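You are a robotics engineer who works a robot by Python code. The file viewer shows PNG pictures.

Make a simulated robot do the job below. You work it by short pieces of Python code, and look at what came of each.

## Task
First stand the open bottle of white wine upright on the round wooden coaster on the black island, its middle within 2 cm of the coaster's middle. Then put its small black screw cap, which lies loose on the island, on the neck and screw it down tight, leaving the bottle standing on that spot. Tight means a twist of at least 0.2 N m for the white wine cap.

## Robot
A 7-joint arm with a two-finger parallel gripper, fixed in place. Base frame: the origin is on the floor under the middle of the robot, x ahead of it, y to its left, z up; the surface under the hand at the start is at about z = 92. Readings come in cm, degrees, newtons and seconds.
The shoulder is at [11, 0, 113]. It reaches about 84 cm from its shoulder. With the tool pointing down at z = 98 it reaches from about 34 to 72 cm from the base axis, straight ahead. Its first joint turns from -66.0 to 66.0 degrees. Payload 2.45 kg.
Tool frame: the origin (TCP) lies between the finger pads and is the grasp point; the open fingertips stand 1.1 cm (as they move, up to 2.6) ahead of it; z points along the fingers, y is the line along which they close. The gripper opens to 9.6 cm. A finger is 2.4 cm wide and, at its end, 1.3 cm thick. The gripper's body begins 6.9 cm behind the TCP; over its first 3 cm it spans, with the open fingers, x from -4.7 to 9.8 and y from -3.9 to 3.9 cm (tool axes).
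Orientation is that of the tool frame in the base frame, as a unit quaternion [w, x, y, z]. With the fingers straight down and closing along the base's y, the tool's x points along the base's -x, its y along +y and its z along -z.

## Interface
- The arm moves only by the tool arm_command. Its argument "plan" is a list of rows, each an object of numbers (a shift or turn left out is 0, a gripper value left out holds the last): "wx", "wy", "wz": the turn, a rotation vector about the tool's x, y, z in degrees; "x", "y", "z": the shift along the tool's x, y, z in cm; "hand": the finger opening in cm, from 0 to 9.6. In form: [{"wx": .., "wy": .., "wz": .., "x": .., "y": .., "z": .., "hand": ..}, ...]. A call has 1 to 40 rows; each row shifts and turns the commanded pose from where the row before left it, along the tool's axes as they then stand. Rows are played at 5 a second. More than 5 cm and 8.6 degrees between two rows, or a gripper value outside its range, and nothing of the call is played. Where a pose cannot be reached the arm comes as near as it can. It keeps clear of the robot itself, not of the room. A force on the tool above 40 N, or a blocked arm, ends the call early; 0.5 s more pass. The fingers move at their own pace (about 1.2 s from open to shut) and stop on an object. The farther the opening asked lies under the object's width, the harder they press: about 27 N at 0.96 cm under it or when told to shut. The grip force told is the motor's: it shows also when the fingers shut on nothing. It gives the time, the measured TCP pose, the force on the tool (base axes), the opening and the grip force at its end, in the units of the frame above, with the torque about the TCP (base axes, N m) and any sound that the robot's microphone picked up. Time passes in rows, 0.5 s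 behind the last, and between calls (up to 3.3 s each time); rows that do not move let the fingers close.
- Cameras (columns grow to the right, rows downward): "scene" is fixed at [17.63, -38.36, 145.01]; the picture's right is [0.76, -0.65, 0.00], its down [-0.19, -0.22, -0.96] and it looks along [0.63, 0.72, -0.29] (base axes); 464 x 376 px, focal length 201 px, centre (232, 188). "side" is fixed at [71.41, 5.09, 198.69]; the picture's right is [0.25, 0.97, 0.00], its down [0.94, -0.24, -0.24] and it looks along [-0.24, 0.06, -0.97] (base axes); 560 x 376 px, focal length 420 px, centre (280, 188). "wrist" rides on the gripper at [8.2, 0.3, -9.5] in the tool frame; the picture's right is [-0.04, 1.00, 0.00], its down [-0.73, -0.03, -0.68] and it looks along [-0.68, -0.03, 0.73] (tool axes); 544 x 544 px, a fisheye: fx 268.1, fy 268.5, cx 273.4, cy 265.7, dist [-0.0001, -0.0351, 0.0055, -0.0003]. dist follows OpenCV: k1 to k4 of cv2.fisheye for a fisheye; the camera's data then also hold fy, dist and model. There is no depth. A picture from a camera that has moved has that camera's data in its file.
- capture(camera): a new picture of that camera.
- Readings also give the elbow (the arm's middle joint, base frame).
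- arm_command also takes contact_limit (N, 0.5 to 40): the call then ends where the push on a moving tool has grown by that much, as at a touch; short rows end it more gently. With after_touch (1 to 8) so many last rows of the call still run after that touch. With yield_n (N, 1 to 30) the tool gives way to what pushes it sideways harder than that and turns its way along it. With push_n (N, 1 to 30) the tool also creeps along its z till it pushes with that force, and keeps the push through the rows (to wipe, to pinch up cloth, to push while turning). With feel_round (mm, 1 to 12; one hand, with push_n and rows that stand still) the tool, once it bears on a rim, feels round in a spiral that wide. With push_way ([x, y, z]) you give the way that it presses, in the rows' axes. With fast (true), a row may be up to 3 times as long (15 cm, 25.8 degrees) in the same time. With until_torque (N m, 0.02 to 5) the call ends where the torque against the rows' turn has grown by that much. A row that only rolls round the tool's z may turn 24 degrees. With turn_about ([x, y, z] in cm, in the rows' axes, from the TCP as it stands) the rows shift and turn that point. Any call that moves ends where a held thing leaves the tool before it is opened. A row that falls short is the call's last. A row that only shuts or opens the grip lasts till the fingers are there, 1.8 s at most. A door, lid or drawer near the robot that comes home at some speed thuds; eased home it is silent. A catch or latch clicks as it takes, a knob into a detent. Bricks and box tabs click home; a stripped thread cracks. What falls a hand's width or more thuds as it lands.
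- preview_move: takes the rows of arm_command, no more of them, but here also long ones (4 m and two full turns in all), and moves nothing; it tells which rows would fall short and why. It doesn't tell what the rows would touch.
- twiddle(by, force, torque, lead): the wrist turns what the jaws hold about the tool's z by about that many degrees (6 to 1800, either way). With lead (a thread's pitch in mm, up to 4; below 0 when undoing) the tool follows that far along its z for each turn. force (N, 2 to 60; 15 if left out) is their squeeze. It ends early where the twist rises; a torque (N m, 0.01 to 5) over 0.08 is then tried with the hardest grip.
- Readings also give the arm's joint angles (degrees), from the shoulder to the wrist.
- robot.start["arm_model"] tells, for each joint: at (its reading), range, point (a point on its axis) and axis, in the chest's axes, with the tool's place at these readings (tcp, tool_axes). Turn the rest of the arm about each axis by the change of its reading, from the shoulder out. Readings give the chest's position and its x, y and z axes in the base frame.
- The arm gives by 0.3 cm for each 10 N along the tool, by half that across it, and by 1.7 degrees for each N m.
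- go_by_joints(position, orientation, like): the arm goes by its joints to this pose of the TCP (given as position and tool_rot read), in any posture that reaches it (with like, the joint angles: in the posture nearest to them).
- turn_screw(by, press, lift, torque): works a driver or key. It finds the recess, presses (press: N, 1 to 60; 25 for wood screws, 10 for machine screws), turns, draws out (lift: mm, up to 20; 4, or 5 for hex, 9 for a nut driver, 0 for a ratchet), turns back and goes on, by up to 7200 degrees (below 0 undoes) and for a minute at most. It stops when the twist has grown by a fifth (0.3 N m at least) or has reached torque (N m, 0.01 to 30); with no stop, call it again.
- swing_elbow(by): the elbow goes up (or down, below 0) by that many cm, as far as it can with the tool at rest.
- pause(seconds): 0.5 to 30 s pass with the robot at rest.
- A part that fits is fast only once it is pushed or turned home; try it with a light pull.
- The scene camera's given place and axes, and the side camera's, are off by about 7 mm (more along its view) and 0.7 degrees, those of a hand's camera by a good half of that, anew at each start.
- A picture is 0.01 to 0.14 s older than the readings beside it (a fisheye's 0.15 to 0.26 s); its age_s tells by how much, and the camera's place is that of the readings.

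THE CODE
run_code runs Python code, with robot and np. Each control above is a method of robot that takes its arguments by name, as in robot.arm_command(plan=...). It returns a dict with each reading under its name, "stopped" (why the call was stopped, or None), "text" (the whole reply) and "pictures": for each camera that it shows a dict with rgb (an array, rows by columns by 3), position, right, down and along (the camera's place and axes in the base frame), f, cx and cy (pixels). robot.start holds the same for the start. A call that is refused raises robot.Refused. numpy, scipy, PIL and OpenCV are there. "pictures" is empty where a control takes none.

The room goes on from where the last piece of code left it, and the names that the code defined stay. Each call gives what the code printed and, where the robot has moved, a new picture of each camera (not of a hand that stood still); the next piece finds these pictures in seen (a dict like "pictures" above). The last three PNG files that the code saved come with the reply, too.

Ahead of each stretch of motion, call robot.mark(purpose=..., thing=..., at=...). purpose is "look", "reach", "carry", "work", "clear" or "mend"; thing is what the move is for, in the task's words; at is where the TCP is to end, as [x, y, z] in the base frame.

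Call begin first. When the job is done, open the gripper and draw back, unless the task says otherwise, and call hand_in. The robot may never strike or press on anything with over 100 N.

Request:
begin()

```text
The code runs in /workdir/runs/start0.
time_s: 0.0
position: [36.2, 6.69, 138.0]
tool_rot: [0.0, 0.001, 1.0, 0.0]
force: [1.1, 0.7, -0.6]
torque: [0.0, 0.02, 0.01]
width: 9.6
gripper_force: 0.2
joint angles: [-6.3, -5.2, 7.2, 71.9, 0.7, 113.2, 13.7]
elbow: [10.74, 0.47, 145.45]
chest position: [10.98, 0.07, 113.03]
chest axes: [[1.0, 0.0, 0.0], [0.0, 1.0, 0.0], [0.0, 0.0, 1.0]]
at 0 s; pictures: scene, wrist, side
```

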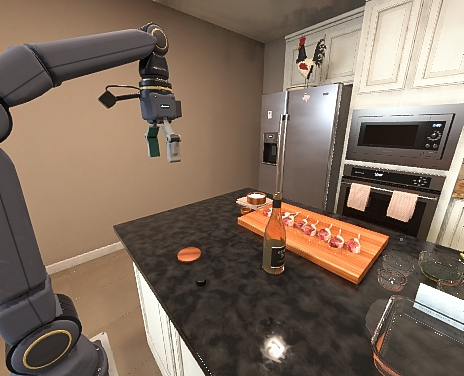

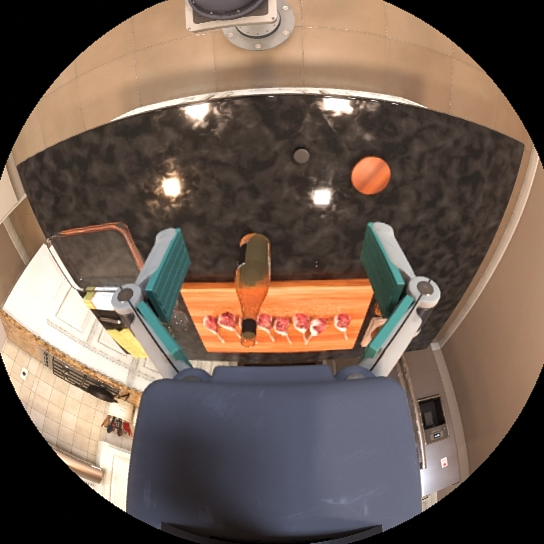

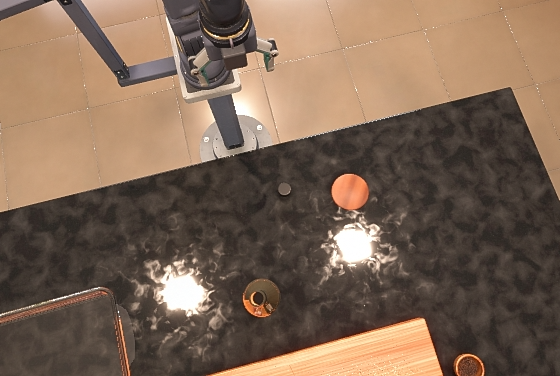

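```python
from PIL import Image
import cv2, json
print(robot.start.keys())
print(robot.start['arm_model'])
print(robot.start['text'])
for k,p in robot.start['pictures'].items():
    print(k,{a:b for a,b in p.items() if a!='rgb'})
P0=robot.start['pictures']
def crop(p,box,s,name,gamma=1.0):
    im=p['rgb'] if isinstance(p,dict) else p
    x0,y0,x1,y1=box
    c=im[y0:y1,x0:x1]
    c=(255*(c/255.)**gamma).astype(np.uint8)
    c=cv2.resize(c,None,fx=s,fy=s,interpolation=cv2.INTER_CUBIC)
    Image.fromarray(c).save(name)
crop(P0['scene'],(165,170,305,300),7,'a.png',0.7)
crop(P0['side'],(230,160,380,330),6,'b.png',0.7)
crop(P0['wrist'],(220,130,400,360),5,'c.png',0.7)
```

```text
dict_keys(['stopped', 'text', 'time_s', 'position', 'tool_rot', 'force', 'torque', 'width', 'gripper_force', 'joint angles', 'elbow', 'chest position', 'chest axes', 'pictures', 'arm_model'])
{'at': [-6.33, -5.2, 7.16, 71.92, 0.71, 113.24, 13.73], 'range': [[-64.0, 64.0], [-84.0, 118.0], [-147.0, 147.0], [2.0, 147.0], [-164.0, 164.0], [-115.0, 115.0], [-172.0, 172.0]], 'point': [[0.0, 0.0, -11.6], [0.0, 0.0, 0.0], [-0.87, -0.1, 9.63], [-0.22, 0.32, 32.36], [7.21, 2.18, 38.67], [25.27, 6.59, 46.65], [25.27, 6.59, 40.15]], 'axis': [[0.0, 0.0, -1.0], [-0.1103, 0.9939, 0.0], [-0.0902, -0.01, 0.9959], [-0.2327, 0.9725, -0.0113], [0.8926, 0.2182, 0.3946], [-0.2375, 0.9714, 0.0], [0.0, 0.0, -1.0]], 'slides': [False, False, False, False, False, False, False], 'tcp': [25.27, 6.59, 24.99], 'tool_axes': [[-1.0, -0.0002, 0.0], [-0.0002, 1.0, 0.0], [0.0, 0.0, -1.0]]}
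time_s: 0.0
position: [36.2, 6.69, 138.0]
tool_rot: [0.0, 0.001, 1.0, 0.0]
force: [1.1, 0.7, -0.6]
torque: [0.0, 0.02, 0.01]
width: 9.6
gripper_force: 0.2
joint angles: [-6.3, -5.2, 7.2, 71.9, 0.7, 113.2, 13.7]
elbow: [10.74, 0.47, 145.45]
chest position: [10.98, 0.07, 113.03]
chest axes: [[1.0, 0.0, 0.0], [0.0, 1.0, 0.0], [0.0, 0.0, 1.0]]
scene {'position': array([ 17.63, -38.36, 145.01]), 'right': array([ 0.7558, -0.6548,  0.    ]), 'down': array([-0.1923, -0.222 , -0.9559]), 'along': array([ 0.6259,  0.7225, -0.2937]), 'f': 201.0, 'cx': 232.0, 'cy': 188.0, 'age_s': 0.102}
wrist {'position': array([ 28.12,   6.89, 147.54]), 'right': array([ 0.0394,  0.9992, -0.0015]), 'down': array([ 0.7337, -0.028 ,  0.679 ]), 'along': array([ 0.6784, -0.0278, -0.7342]), 'f': 268.1, 'cx': 273.4, 'cy': 265.7, 'fy': 268.5, 'dist': array([-0.0001, -0.0351,  0.0055, -0.0003]), 'model': 'fisheye', 'age_s': 0.186}
side {'position': array([ 71.41,   5.09, 198.69]), 'right': array([0.2477, 0.9688, 0.    ]), 'down': array([ 0.9393, -0.2402, -0.2449]), 'along': array([-0.2373,  0.0607, -0.9696]), 'f': 419.5, 'cx': 280.0, 'cy': 188.0, 'age_s': 0.083}
at 0 s; pictures: a.png, b.png, c.png
```

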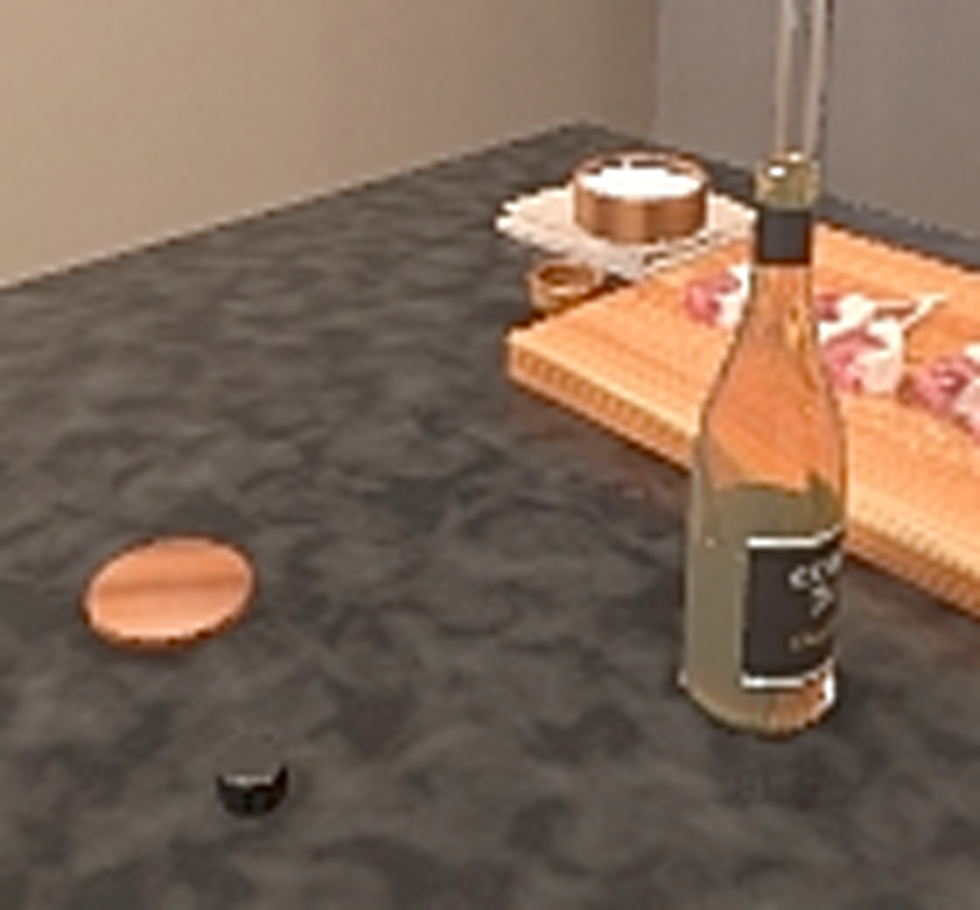

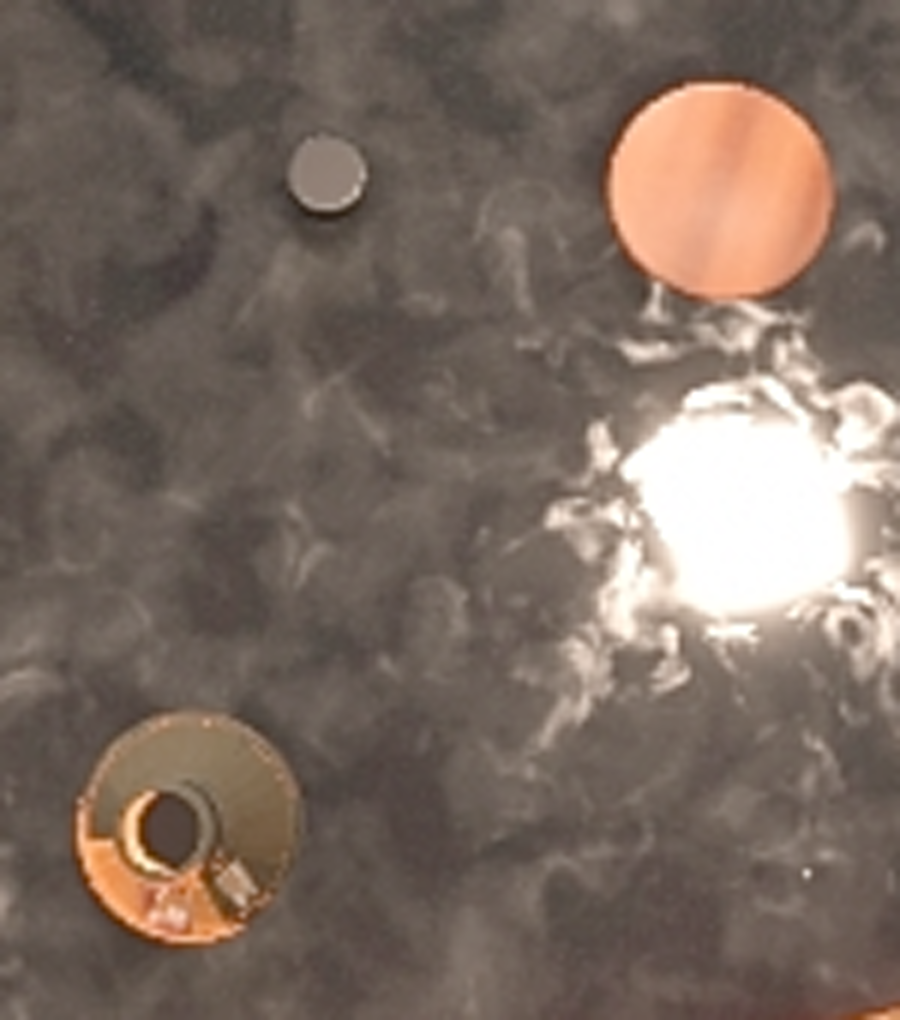

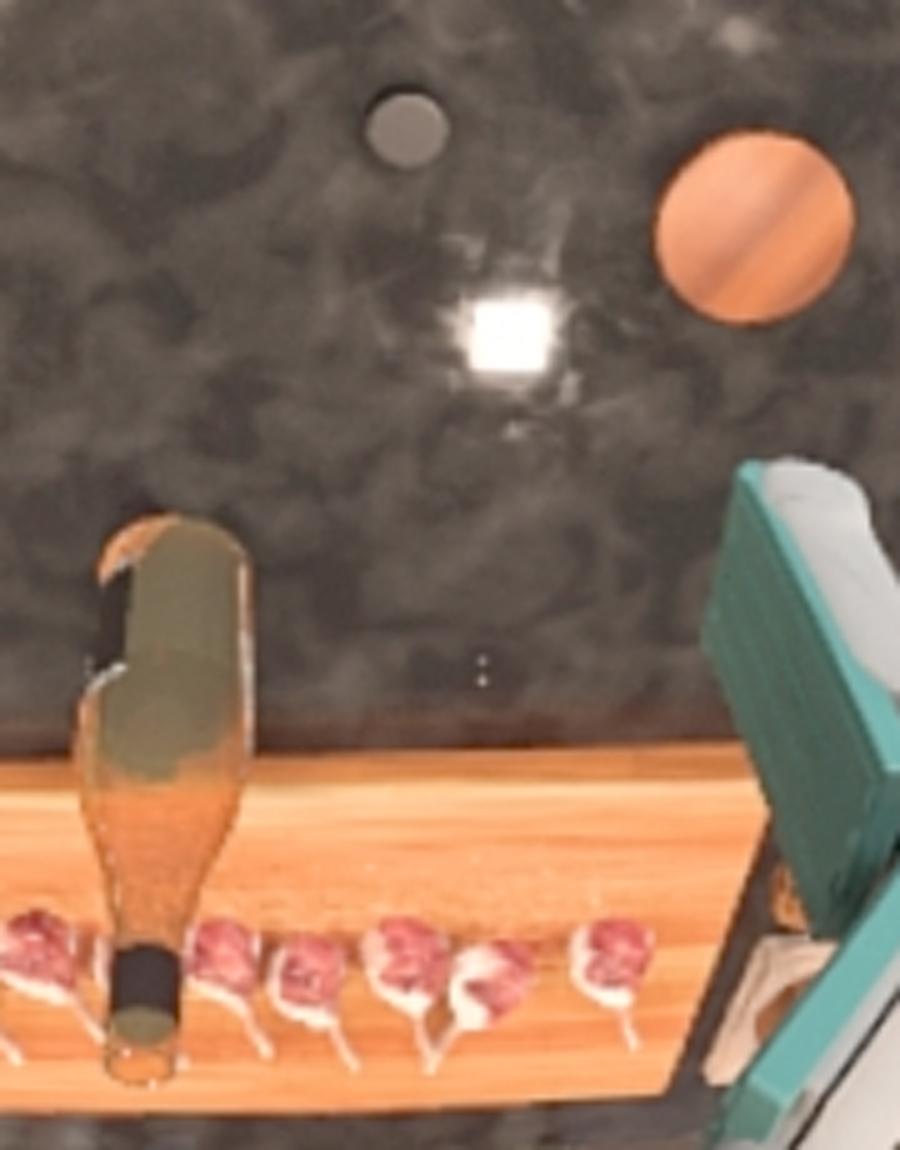

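```python
from scipy.spatial.transform import Rotation as Rot
from scipy.optimize import least_squares
np.set_printoptions(precision=3,suppress=True)
def ray(p,u,v):
    if p.get('model')=='fisheye':
        x=(u-p['cx'])/p['f'];y=(v-p['cy'])/p['fy'];td=np.hypot(x,y);k=p['dist'];t=td
        for _ in range(20):
            t=td/(1+k[0]*t**2+k[1]*t**4+k[2]*t**6+k[3]*t**8)
        d=np.array([x/td*np.sin(t),y/td*np.sin(t),np.cos(t)])
    else:
        d=np.array([(u-p['cx'])/p['f'],(v-p['cy'])/p['f'],1.])
    d=d[0]*np.array(p['right'])+d[1]*np.array(p['down'])+d[2]*np.array(p['along'])
    return np.array(p['position'],float),d/np.linalg.norm(d)
def proj(p,X):
    X=np.atleast_2d(X)-p['position']
    c=np.stack([X@p['right'],X@p['down'],X@p['along']],1)
    if p.get('model')=='fisheye':
        r=np.hypot(c[:,0],c[:,1]);t=np.arctan2(r,c[:,2]);k=p['dist']
        td=t*(1+k[0]*t**2+k[1]*t**4+k[2]*t**6+k[3]*t**8)
        return np.stack([p['cx']+p['f']*td*c[:,0]/r,p['cy']+p['fy']*td*c[:,1]/r],1)
    return np.stack([p['cx']+p['f']*c[:,0]/c[:,2],p['cy']+p['f']*c[:,1]/c[:,2]],1)
def onz(p,u,v,z):
    o,d=ray(p,u,v);return o+d*(z-o[2])/d[2]
def tri(rs):
    A=np.zeros((3,3));b=np.zeros(3)
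    for o,d in rs:
        M=np.eye(3)-np.outer(d,d);A+=M;b+=M@o
    X=np.linalg.solve(A,b)
    return X,[round(float(np.linalg.norm(np.cross(X-o,d))),2) for o,d in rs]
sc=lambda u,v:(165+u/7,170+v/7)
sd=lambda u,v:(230+u/6,160+v/6)
wr=lambda u,v:(220+u/5,130+v/5)
obs={'coaster':(sc(170,589),sd(721,190),wr(755,227)),
'cap':(sc(252,762),sd(328,174),wr(408,130)),
'mouth':(sc(790,163),sd(167,830),wr(141,1064)),
}
for k,(a,b,c) in obs.items():
    rs=[ray(P0['scene'],*a),ray(P0['side'],*b),ray(P0['wrist'],*c)]
    print(k,tri(rs))
    z={'coaster':92.6,'cap':93.8,'mouth':121}[k]
    print('  ',onz(P0['scene'],*a,z),onz(P0['side'],*b,z),onz(P0['wrist'],*c,z))
print('bottom',onz(P0['scene'],*sc(757,690),92),onz(P0['wrist'],*wr(175,580),92),onz(P0['side'],*sd(188,828),105))
```

```text
coaster (array([51.38 , 28.289, 93.666]), [0.2, 0.67, 0.55])
   [52.269 29.589 92.6  ] [50.922 29.179 92.6  ] [51.796 28.11  92.6  ]
cap (array([46.777, 12.156, 94.613]), [0.33, 0.6, 0.32])
   [47.434 12.663 93.8  ] [46.295 12.756 93.8  ] [47.088 11.917 93.8  ]
mouth (array([ 71.262,   0.666, 122.617]), [0.87, 0.49, 0.74])
   [ 77.367   4.358 121.   ] [ 71.159   1.058 121.   ] [ 72.547   0.265 121.   ]
bottom [72.727  0.757 92.   ] [72.156  0.193 92.   ] [ 71.227   0.976 105.   ]
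at 0 s; pictures: none, as the robot has not moved
```

```python
from scipy.spatial.transform import Slerp
from scipy.interpolate import CubicSpline
def q2R(q): return Rot.from_quat([q[1],q[2],q[3],q[0]])
def ori(tilt=0,yaw=0): return Rot.from_euler('z',yaw,degrees=True)*Rot.from_euler('y',180-tilt,degrees=True)
cmd={'p':np.array(robot.start['position'],float),'R':q2R(robot.start['tool_rot']),'h':9.6}
views=[dict(name='start',p=np.array(robot.start['position']),R=q2R(robot.start['tool_rot']),pics=P0,w=9.6)]
def rows_from(poses,p=None,R=None):
    p=cmd['p'] if p is None else p;R=cmd['R'] if R is None else R
    rows=[]
    for P,Q,h in poses:
        t=R.inv().apply(P-p);w=(R.inv()*Q).as_rotvec(degrees=True)
        r=dict(x=t[0],y=t[1],z=t[2],wx=w[0],wy=w[1],wz=w[2])
        r={k:round(float(v),4) for k,v in r.items()}
        if h is not None:r['hand']=float(h)
        rows.append(r);p,R=P,Q
    return rows
def bez(C,s):
    C=[np.array(c,float) for c in C]
    while len(C)>1: C=[(1-s)*a+s*b for a,b in zip(C[:-1],C[1:])]
    return C[0]
def ease(n,ramp=0.3):
    t=(np.arange(n)+0.5)/n
    v=np.minimum(1,np.minimum(t,1-t)/ramp);v=np.sin(v*np.pi/2)
    return np.cumsum(v)/v.sum()
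def path(ctrl,R1,n,hand=None,p=None,R=None,ramp=0.3,Rf=None):
    p=cmd['p'] if p is None else p;R=cmd['R'] if R is None else R
    C=[p]+list(ctrl)
    ss=np.linspace(0,1,400);pts=np.array([bez(C,s) for s in ss])
    L=np.r_[0,np.cumsum(np.linalg.norm(np.diff(pts,axis=0),axis=1))]
    sl=Slerp([0,1],Rot.concatenate([R,R1]))
    out=[]
    for e in ease(n,ramp):
        e=min(e,1.0)
        s=np.interp(e*L[-1],L,ss) if L[-1]>1e-6 else e
        out.append((bez(C,s),Rf(e) if Rf else sl(e),hand))
    return out
def run(poses,name=None,extra=[],**kw):
    rows=rows_from(poses)+extra
    r=robot.arm_command(plan=rows,**kw)
    if r['stopped'] or 'push_n' in kw or 'yield_n' in kw:
        cmd['p']=np.array(r['position'],float);cmd['R']=q2R(r['tool_rot'])
    elif poses:
        cmd['p'],cmd['R']=poses[-1][0],poses[-1][1]
    print(r['text']);print('cmd',cmd['p'],'ang err',(cmd['R'].inv()*q2R(r['tool_rot'])).as_rotvec(degrees=True),list(r['pictures']))
    global last;last=r
    return r
G=np.array([71.6,0.5,118.]);Rg=ori(40,0)
pre=G-11*Rg.apply([0,0,1])
ps=path([pre-8*Rg.apply([0,0,1]),pre],Rg,14)
print(pre)
key=[(pre,Rg,None),(G,Rg,None),(G+[0,0,4],Rg,None),(np.array([51.6,28.3,122.]),ori(40,28),None),(np.array([51.6,28.3,118.6]),ori(40,28),None)]
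print(robot.preview_move(plan=rows_from(key))['text'])
print(robot.preview_move(plan=rows_from(ps))['text'])
key=[(np.array([51.6,28.3,129.]),ori(0,35),None),(np.array([51.6,28.3,123.]),ori(0,35),None)]
print(robot.preview_move(plan=rows_from(key)))
```

```text
[ 64.529   0.5   126.426]
every row is in reach
every row is in reach
{'stopped': None, 'text': 'every row is in reach', 'every row is in reach': '', 'pictures': {}}
at 0 s; pictures: scene, wrist, side
```

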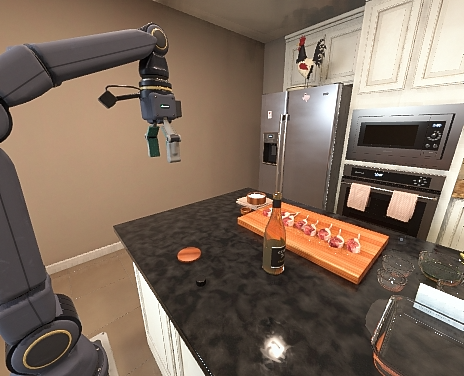

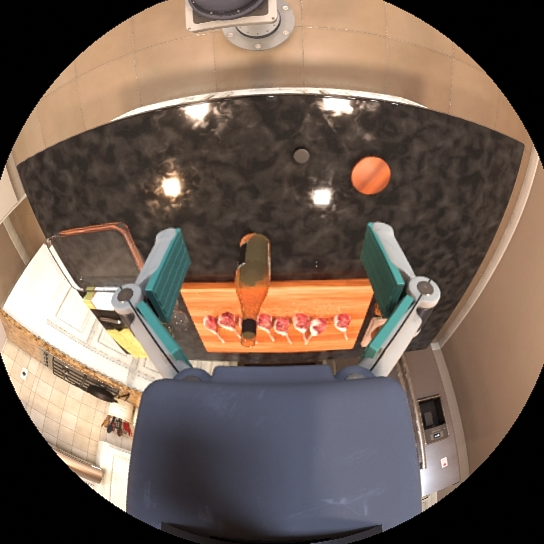

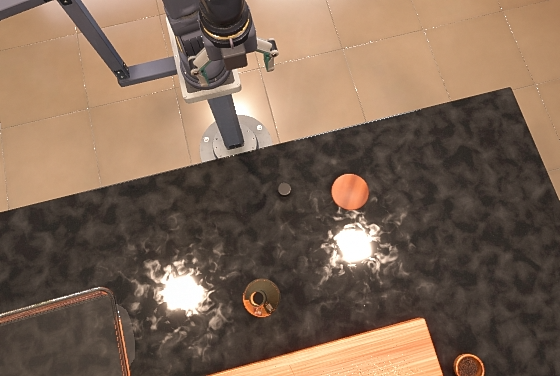

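```python
def snap(name,n=1):
    pics={}
    for c in ['wrist','scene','side']:
        ims=[]
        for i in range(n if c=='wrist' else 1):
            r=robot.capture(camera=c);ims.append(r['pictures'][c]['rgb'].astype(float))
        p=dict(r['pictures'][c]);p['rgb']=np.mean(ims,0).round().astype(np.uint8);pics[c]=p
    src=r if 'position' in r else last
    v=dict(name=name,p=np.array(src['position']),R=q2R(src['tool_rot']),pics=pics,w=src['width'])
    views.append(v);return v
robot.mark(purpose='reach',thing='open bottle of white wine',at=G.tolist())
r=run(ps)
v1=snap('pre')
print(v1['p'],{a:b for a,b in v1['pics']['wrist'].items() if a!='rgb'})
crop(v1['pics']['wrist'],(190,0,370,260),4,'a.png',0.8)
```

```text
time_s: 3.3
position: [64.6, 0.38, 126.41]
tool_rot: [0.341, -0.002, 0.94, 0.0]
force: [0.3, -0.4, 0.1]
torque: [0.0, 0.03, -0.01]
width: 9.6
gripper_force: 0.0
joint angles: [0.3, 12.9, 1.1, 84.0, -0.9, 43.3, 0.9]
elbow: [20.94, -0.07, 143.91]
joints allow a turn about the tool's z of: [180.0, -210.0]
chest position: [10.98, 0.07, 113.03]
chest axes: [[1.0, 0.0, 0.0], [0.0, 1.0, 0.0], [0.0, 0.0, 1.0]]
cmd [ 64.529   0.5   126.426] ang err [-0.078  0.122 -0.215] []
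[ 64.6    0.38 126.41] {'position': array([ 52.21,   0.71, 128.45]), 'right': array([0.026, 0.999, 0.025]), 'down': array([ 0.13 , -0.028,  0.991]), 'along': array([ 0.991, -0.023, -0.131]), 'f': 268.1, 'cx': 273.4, 'cy': 265.7, 'fy': 268.5, 'dist': array([-0.   , -0.035,  0.005, -0.   ]), 'model': 'fisheye', 'age_s': 0.19}
at 3 s; pictures: scene, wrist, side, a.png
```

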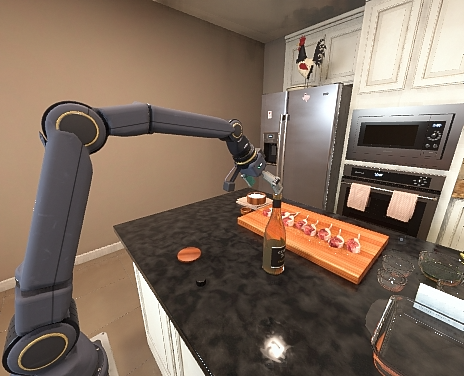

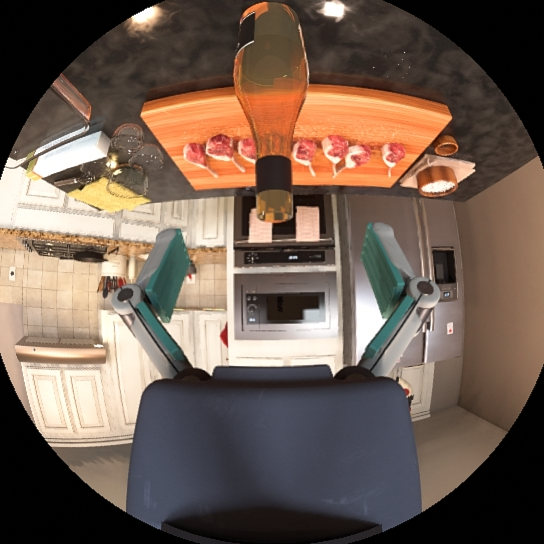

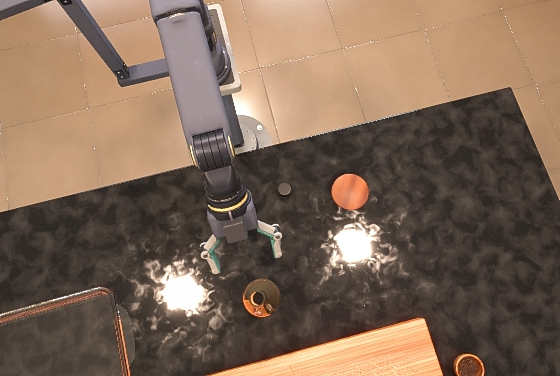

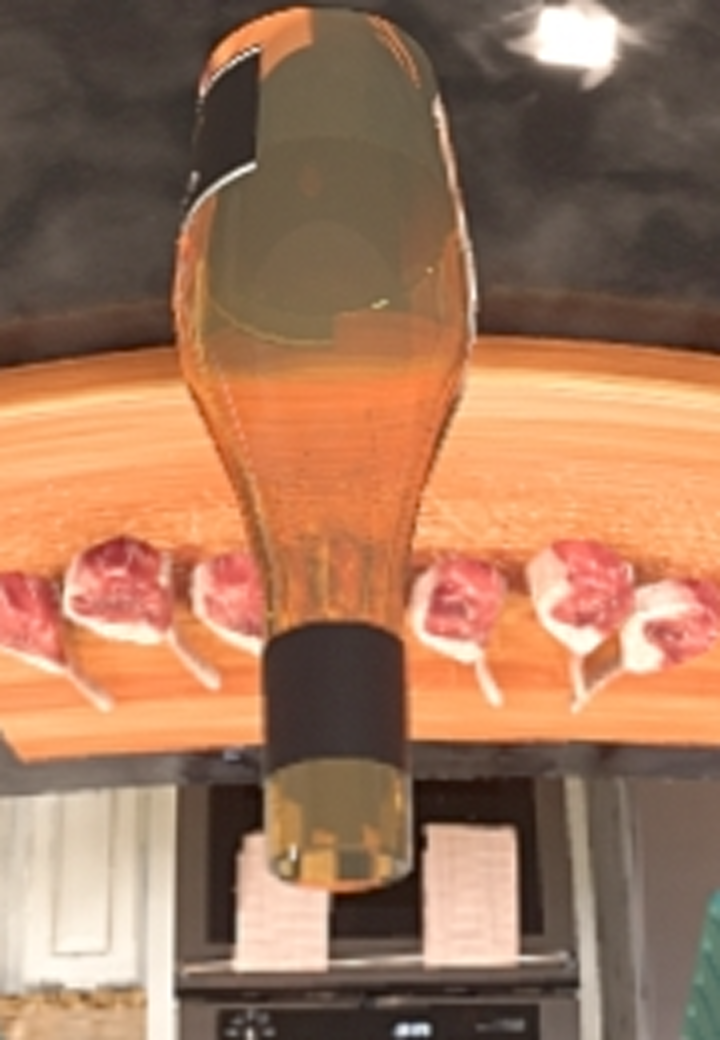

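```python
W0=P0['wrist'];W1=v1['pics']['wrist']
w1=lambda u,v:(190+u/4,v/4)
for n,a,b in [('sleeve top near',wr(145,1007),w1(340,759)),('sleeve bot near',wr(146,943),w1(335,622)),('far rim',wr(141,1086),w1(341,893)),('bottom near',wr(176,514),w1(318,6))]:
    print(n,tri([ray(W0,*a),ray(W1,*b)]))
a=ray(W1,*w1(265,780))[1];b=ray(W1,*w1(410,778))[1];ang=np.arccos(a@b);print(np.degrees(ang), 2*np.sin(ang/2)*np.linalg.norm(np.array([71.6,.5,119.5])-W1['position']))
# finger features in tool frame
def toolcam(v):
    p=dict(v['pics']['wrist']);Ri=v['R'].inv()
    p['position']=Ri.apply(p['position']-v['p'])
    for k in['right','down','along']:p[k]=Ri.apply(p[k])
    return p
T=toolcam(v1);print({a:b for a,b in T.items() if a!='rgb'})
crop(W1,(100,210,220,390),6,'a.png',0.8);crop(W1,(335,210,455,390),6,'b.png',0.8)
crop(W1,(240,140,310,235),10,'c.png',0.8)
```

```text
sleeve top near (array([ 68.383,   0.734, 121.224]), [0.2, 0.2])
sleeve bot near (array([ 67.991,   0.697, 118.741]), [0.23, 0.23])
far rim (array([ 71.115,   0.512, 122.821]), [0.02, 0.02])
bottom near (array([69.563,  0.512, 89.756]), [0.19, 0.19])
7.658849904771755 2.852702483383238
{'position': array([ 8.199,  0.374, -9.509]), 'right': array([-0.04 ,  0.999, -0.001]), 'down': array([-0.735, -0.03 , -0.677]), 'along': array([-0.677, -0.026,  0.736]), 'f': 268.1, 'cx': 273.4, 'cy': 265.7, 'fy': 268.5, 'dist': array([-0.   , -0.035,  0.005, -0.   ]), 'model': 'fisheye', 'age_s': 0.19}
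at 3 s; pictures: a.png, b.png, c.png
```

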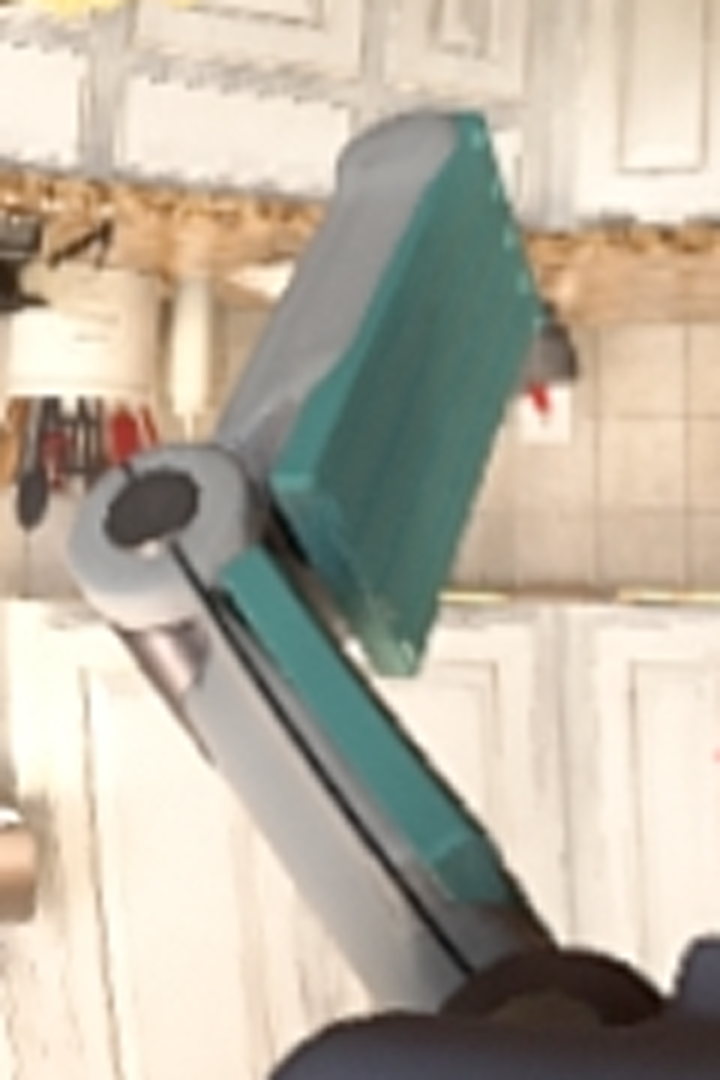

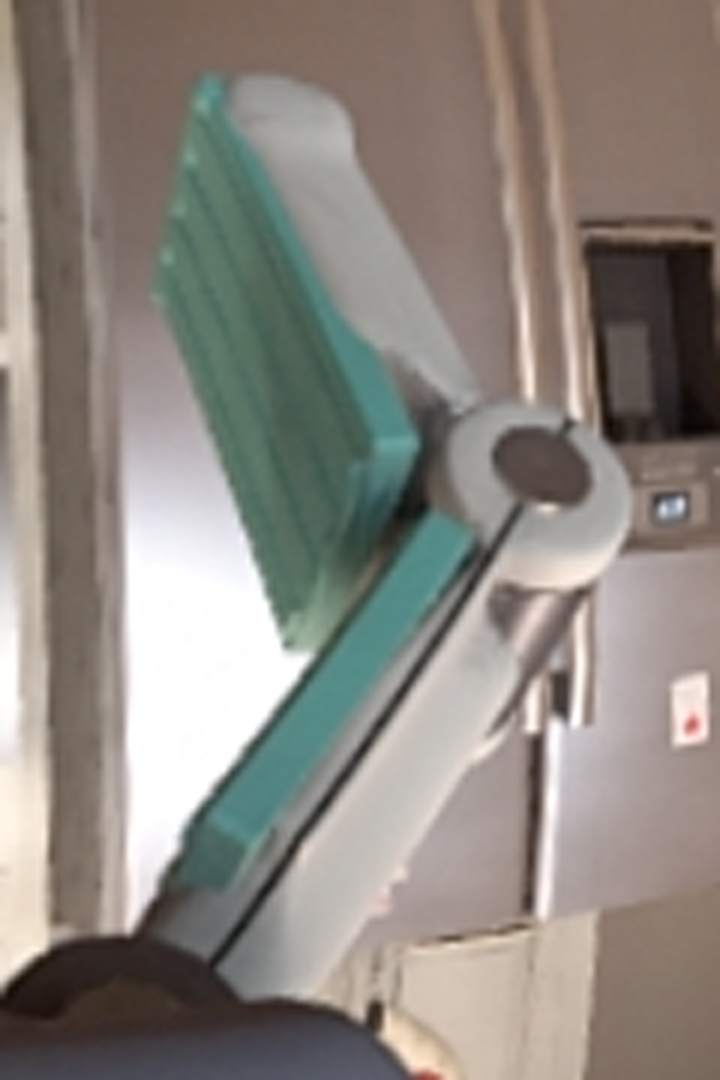

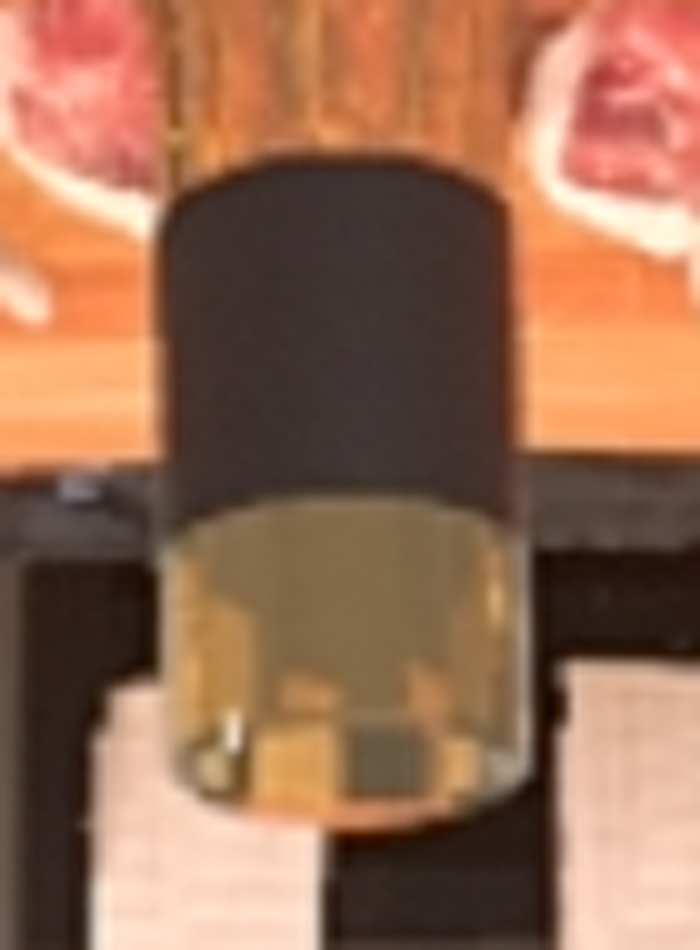

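```python
def rectify(p,center,up,f,size):
    z=np.array(center,float);z/=np.linalg.norm(z);x=np.cross(z,up);x/=np.linalg.norm(x);y=np.cross(z,x)
    u,v=np.meshgrid(np.arange(size)+.5-size/2,np.arange(size)+.5-size/2)
    D=u[...,None]*x/f+v[...,None]*y/f+z
    m=proj(p,p['position']+D.reshape(-1,3)*100).reshape(size,size,2).astype(np.float32)
    return cv2.remap(p['rgb'],m[...,0]-.5,m[...,1]-.5,cv2.INTER_CUBIC),m
def ortho(p,z,xr,yr,s):
    X,Y=np.meshgrid(xr[0]+(np.arange(int((xr[1]-xr[0])*s))+.5)/s,yr[0]+(np.arange(int((yr[1]-yr[0])*s))+.5)/s,indexing='ij')
    m=proj(p,np.stack([X.ravel(),Y.ravel(),np.full(X.size,z)],1)).reshape(*X.shape,2).astype(np.float32)
    return cv2.remap(p['rgb'],m[...,0]-.5,m[...,1]-.5,cv2.INTER_CUBIC),m
crop(W1,(130,70,480,210),4,'a.png',0.8)
crop(W0,(150,260,400,380),6,'b.png',0.8)
crop(P0['scene'],(225,180,400,295),8,'c.png',0.8)
```

```text
at 3 s; pictures: a.png, b.png, c.png
```

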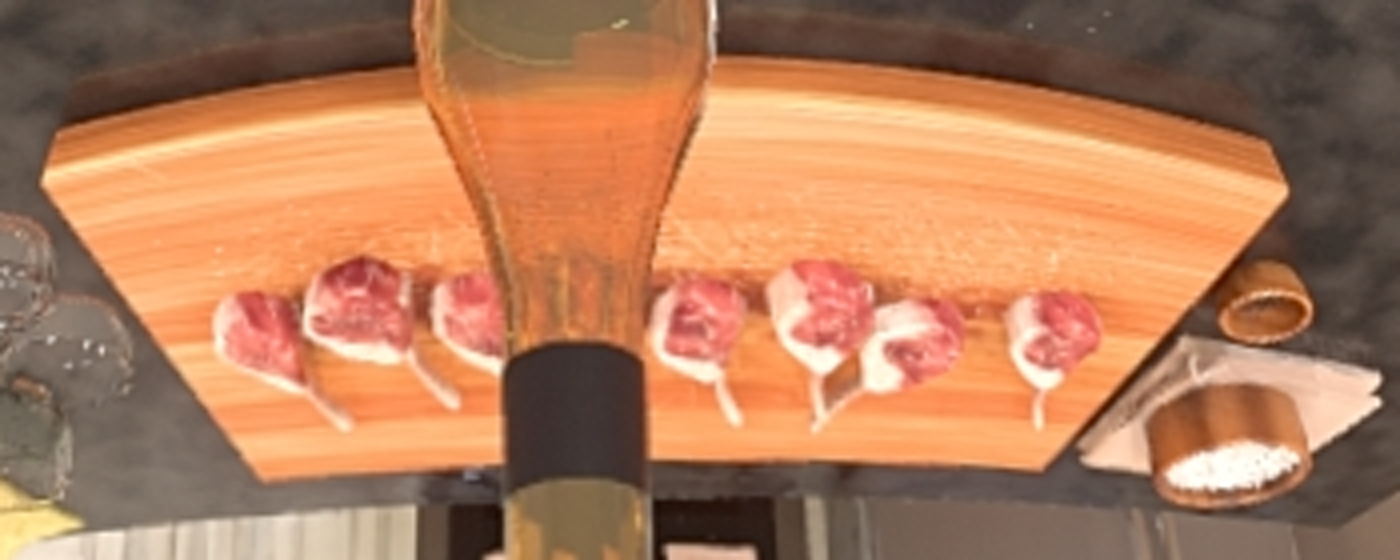

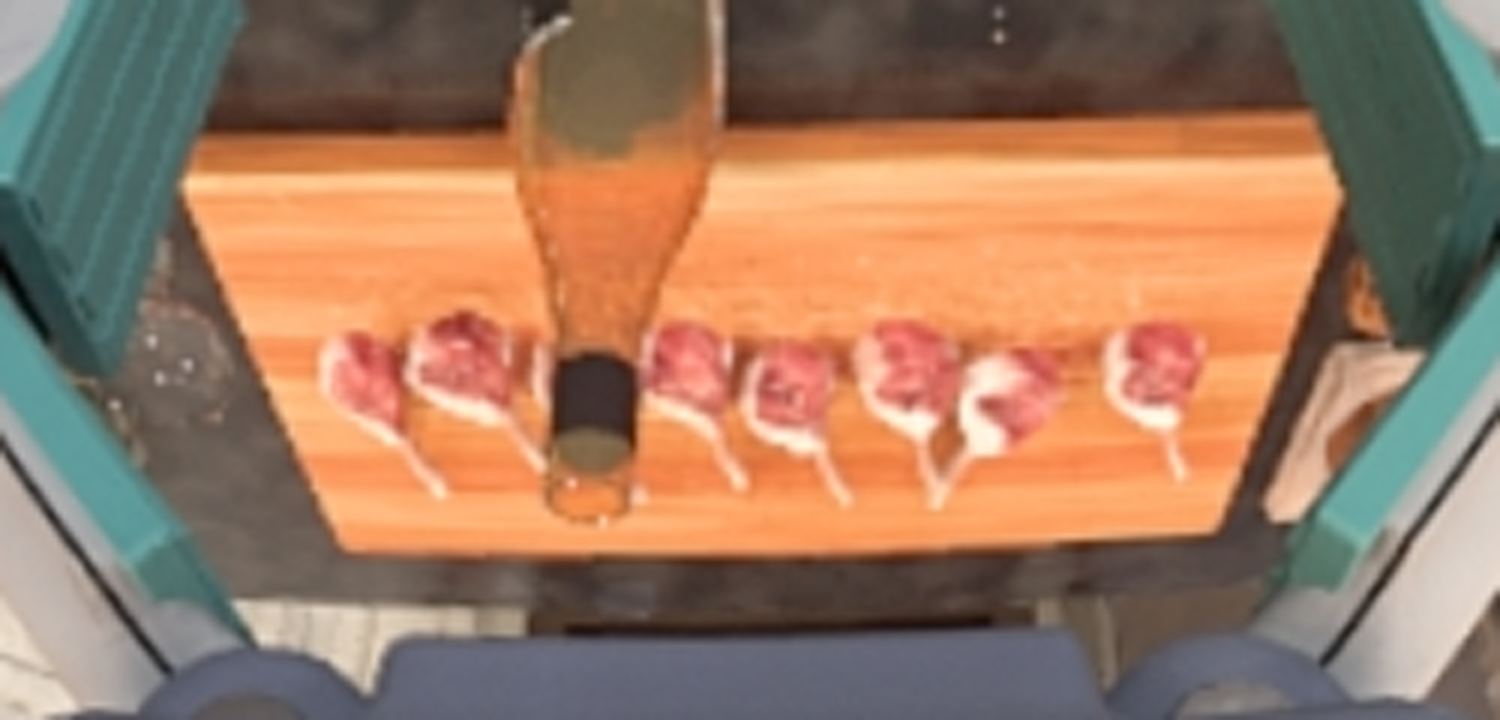

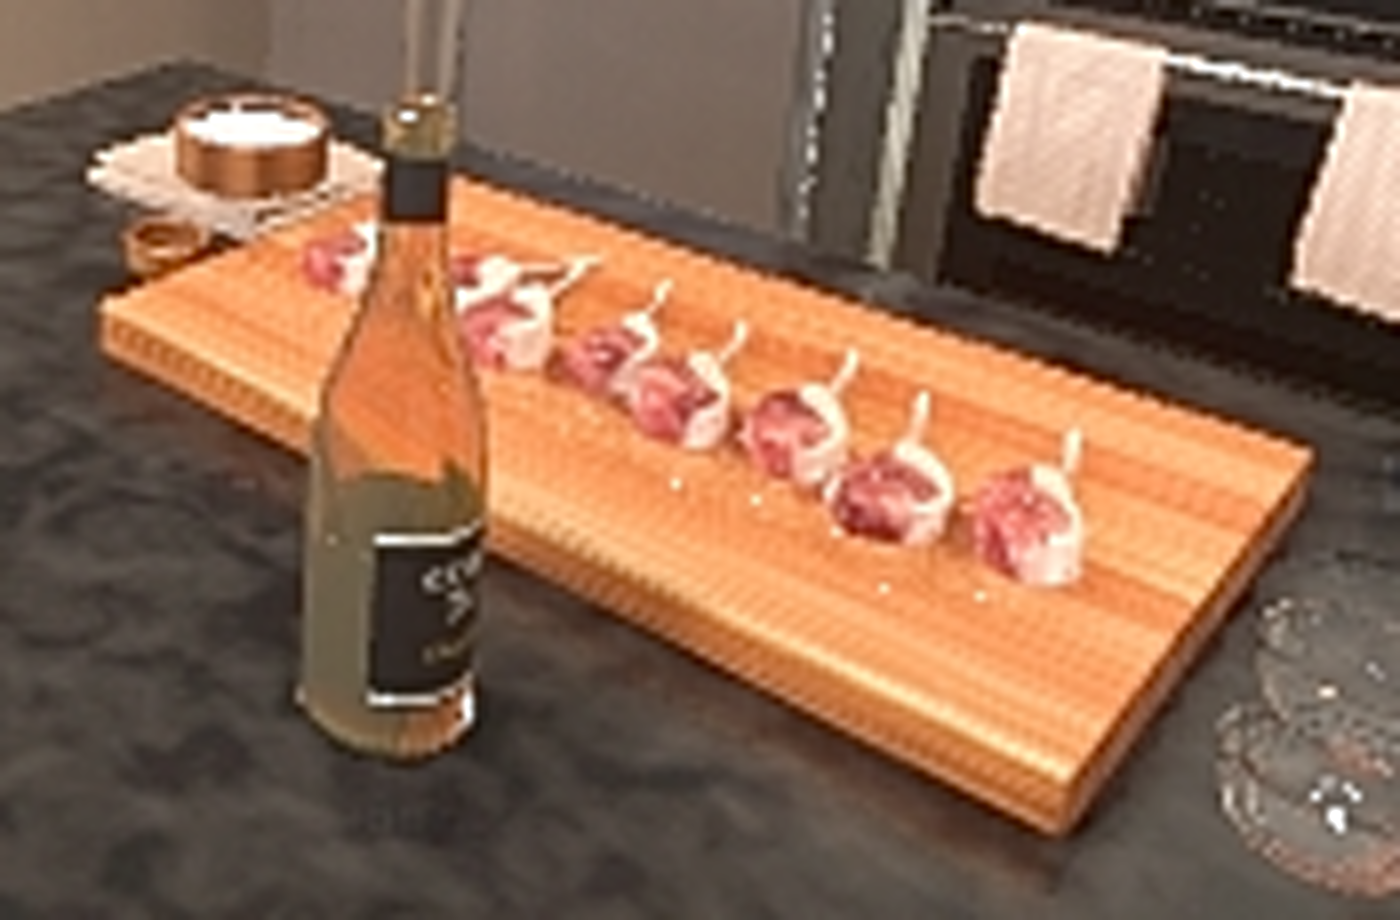

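```python
def tiles(items,s,name,h=20,gamma=0.8,cols=4):
    ims=[]
    for p,(u,v) in items:
        im=np.pad(p['rgb'],((h,h),(h,h),(0,0)))[v:v+2*h,u:u+2*h]
        ims.append(cv2.resize((255*(im/255.)**gamma).astype(np.uint8),None,fx=s,fy=s,interpolation=cv2.INTER_CUBIC))
    while len(ims)%cols: ims.append(ims[0]*0)
    Image.fromarray(np.vstack([np.hstack(ims[i:i+cols]) for i in range(0,len(ims),cols)])).save(name)
tiles([(P0['scene'],(114,226)),(P0['side'],(511,87)),(W0,(524,147)),(P0['side'],(425,319)),(P0['side'],(469,366)),(P0['side'],(260,298))],10,'a.png',cols=3)
crop(v1['pics']['side'],(190,200,300,280),10,'b.png',0.8)
im1=cv2.resize(P0['scene']['rgb'][110:170,135:195],None,fx=10,fy=10,interpolation=cv2.INTER_CUBIC)
im2=cv2.resize(v1['pics']['scene']['rgb'][145:205,215:295],None,fx=10,fy=10,interpolation=cv2.INTER_CUBIC)
im3=cv2.resize(P0['side']['rgb'][30:90,160:300],None,fx=10,fy=10,interpolation=cv2.INTER_CUBIC)
Image.fromarray(np.vstack([np.hstack([im1,im2]),im3])).save('c.png')
```

```text
at 3 s; pictures: a.png, b.png, c.png
```

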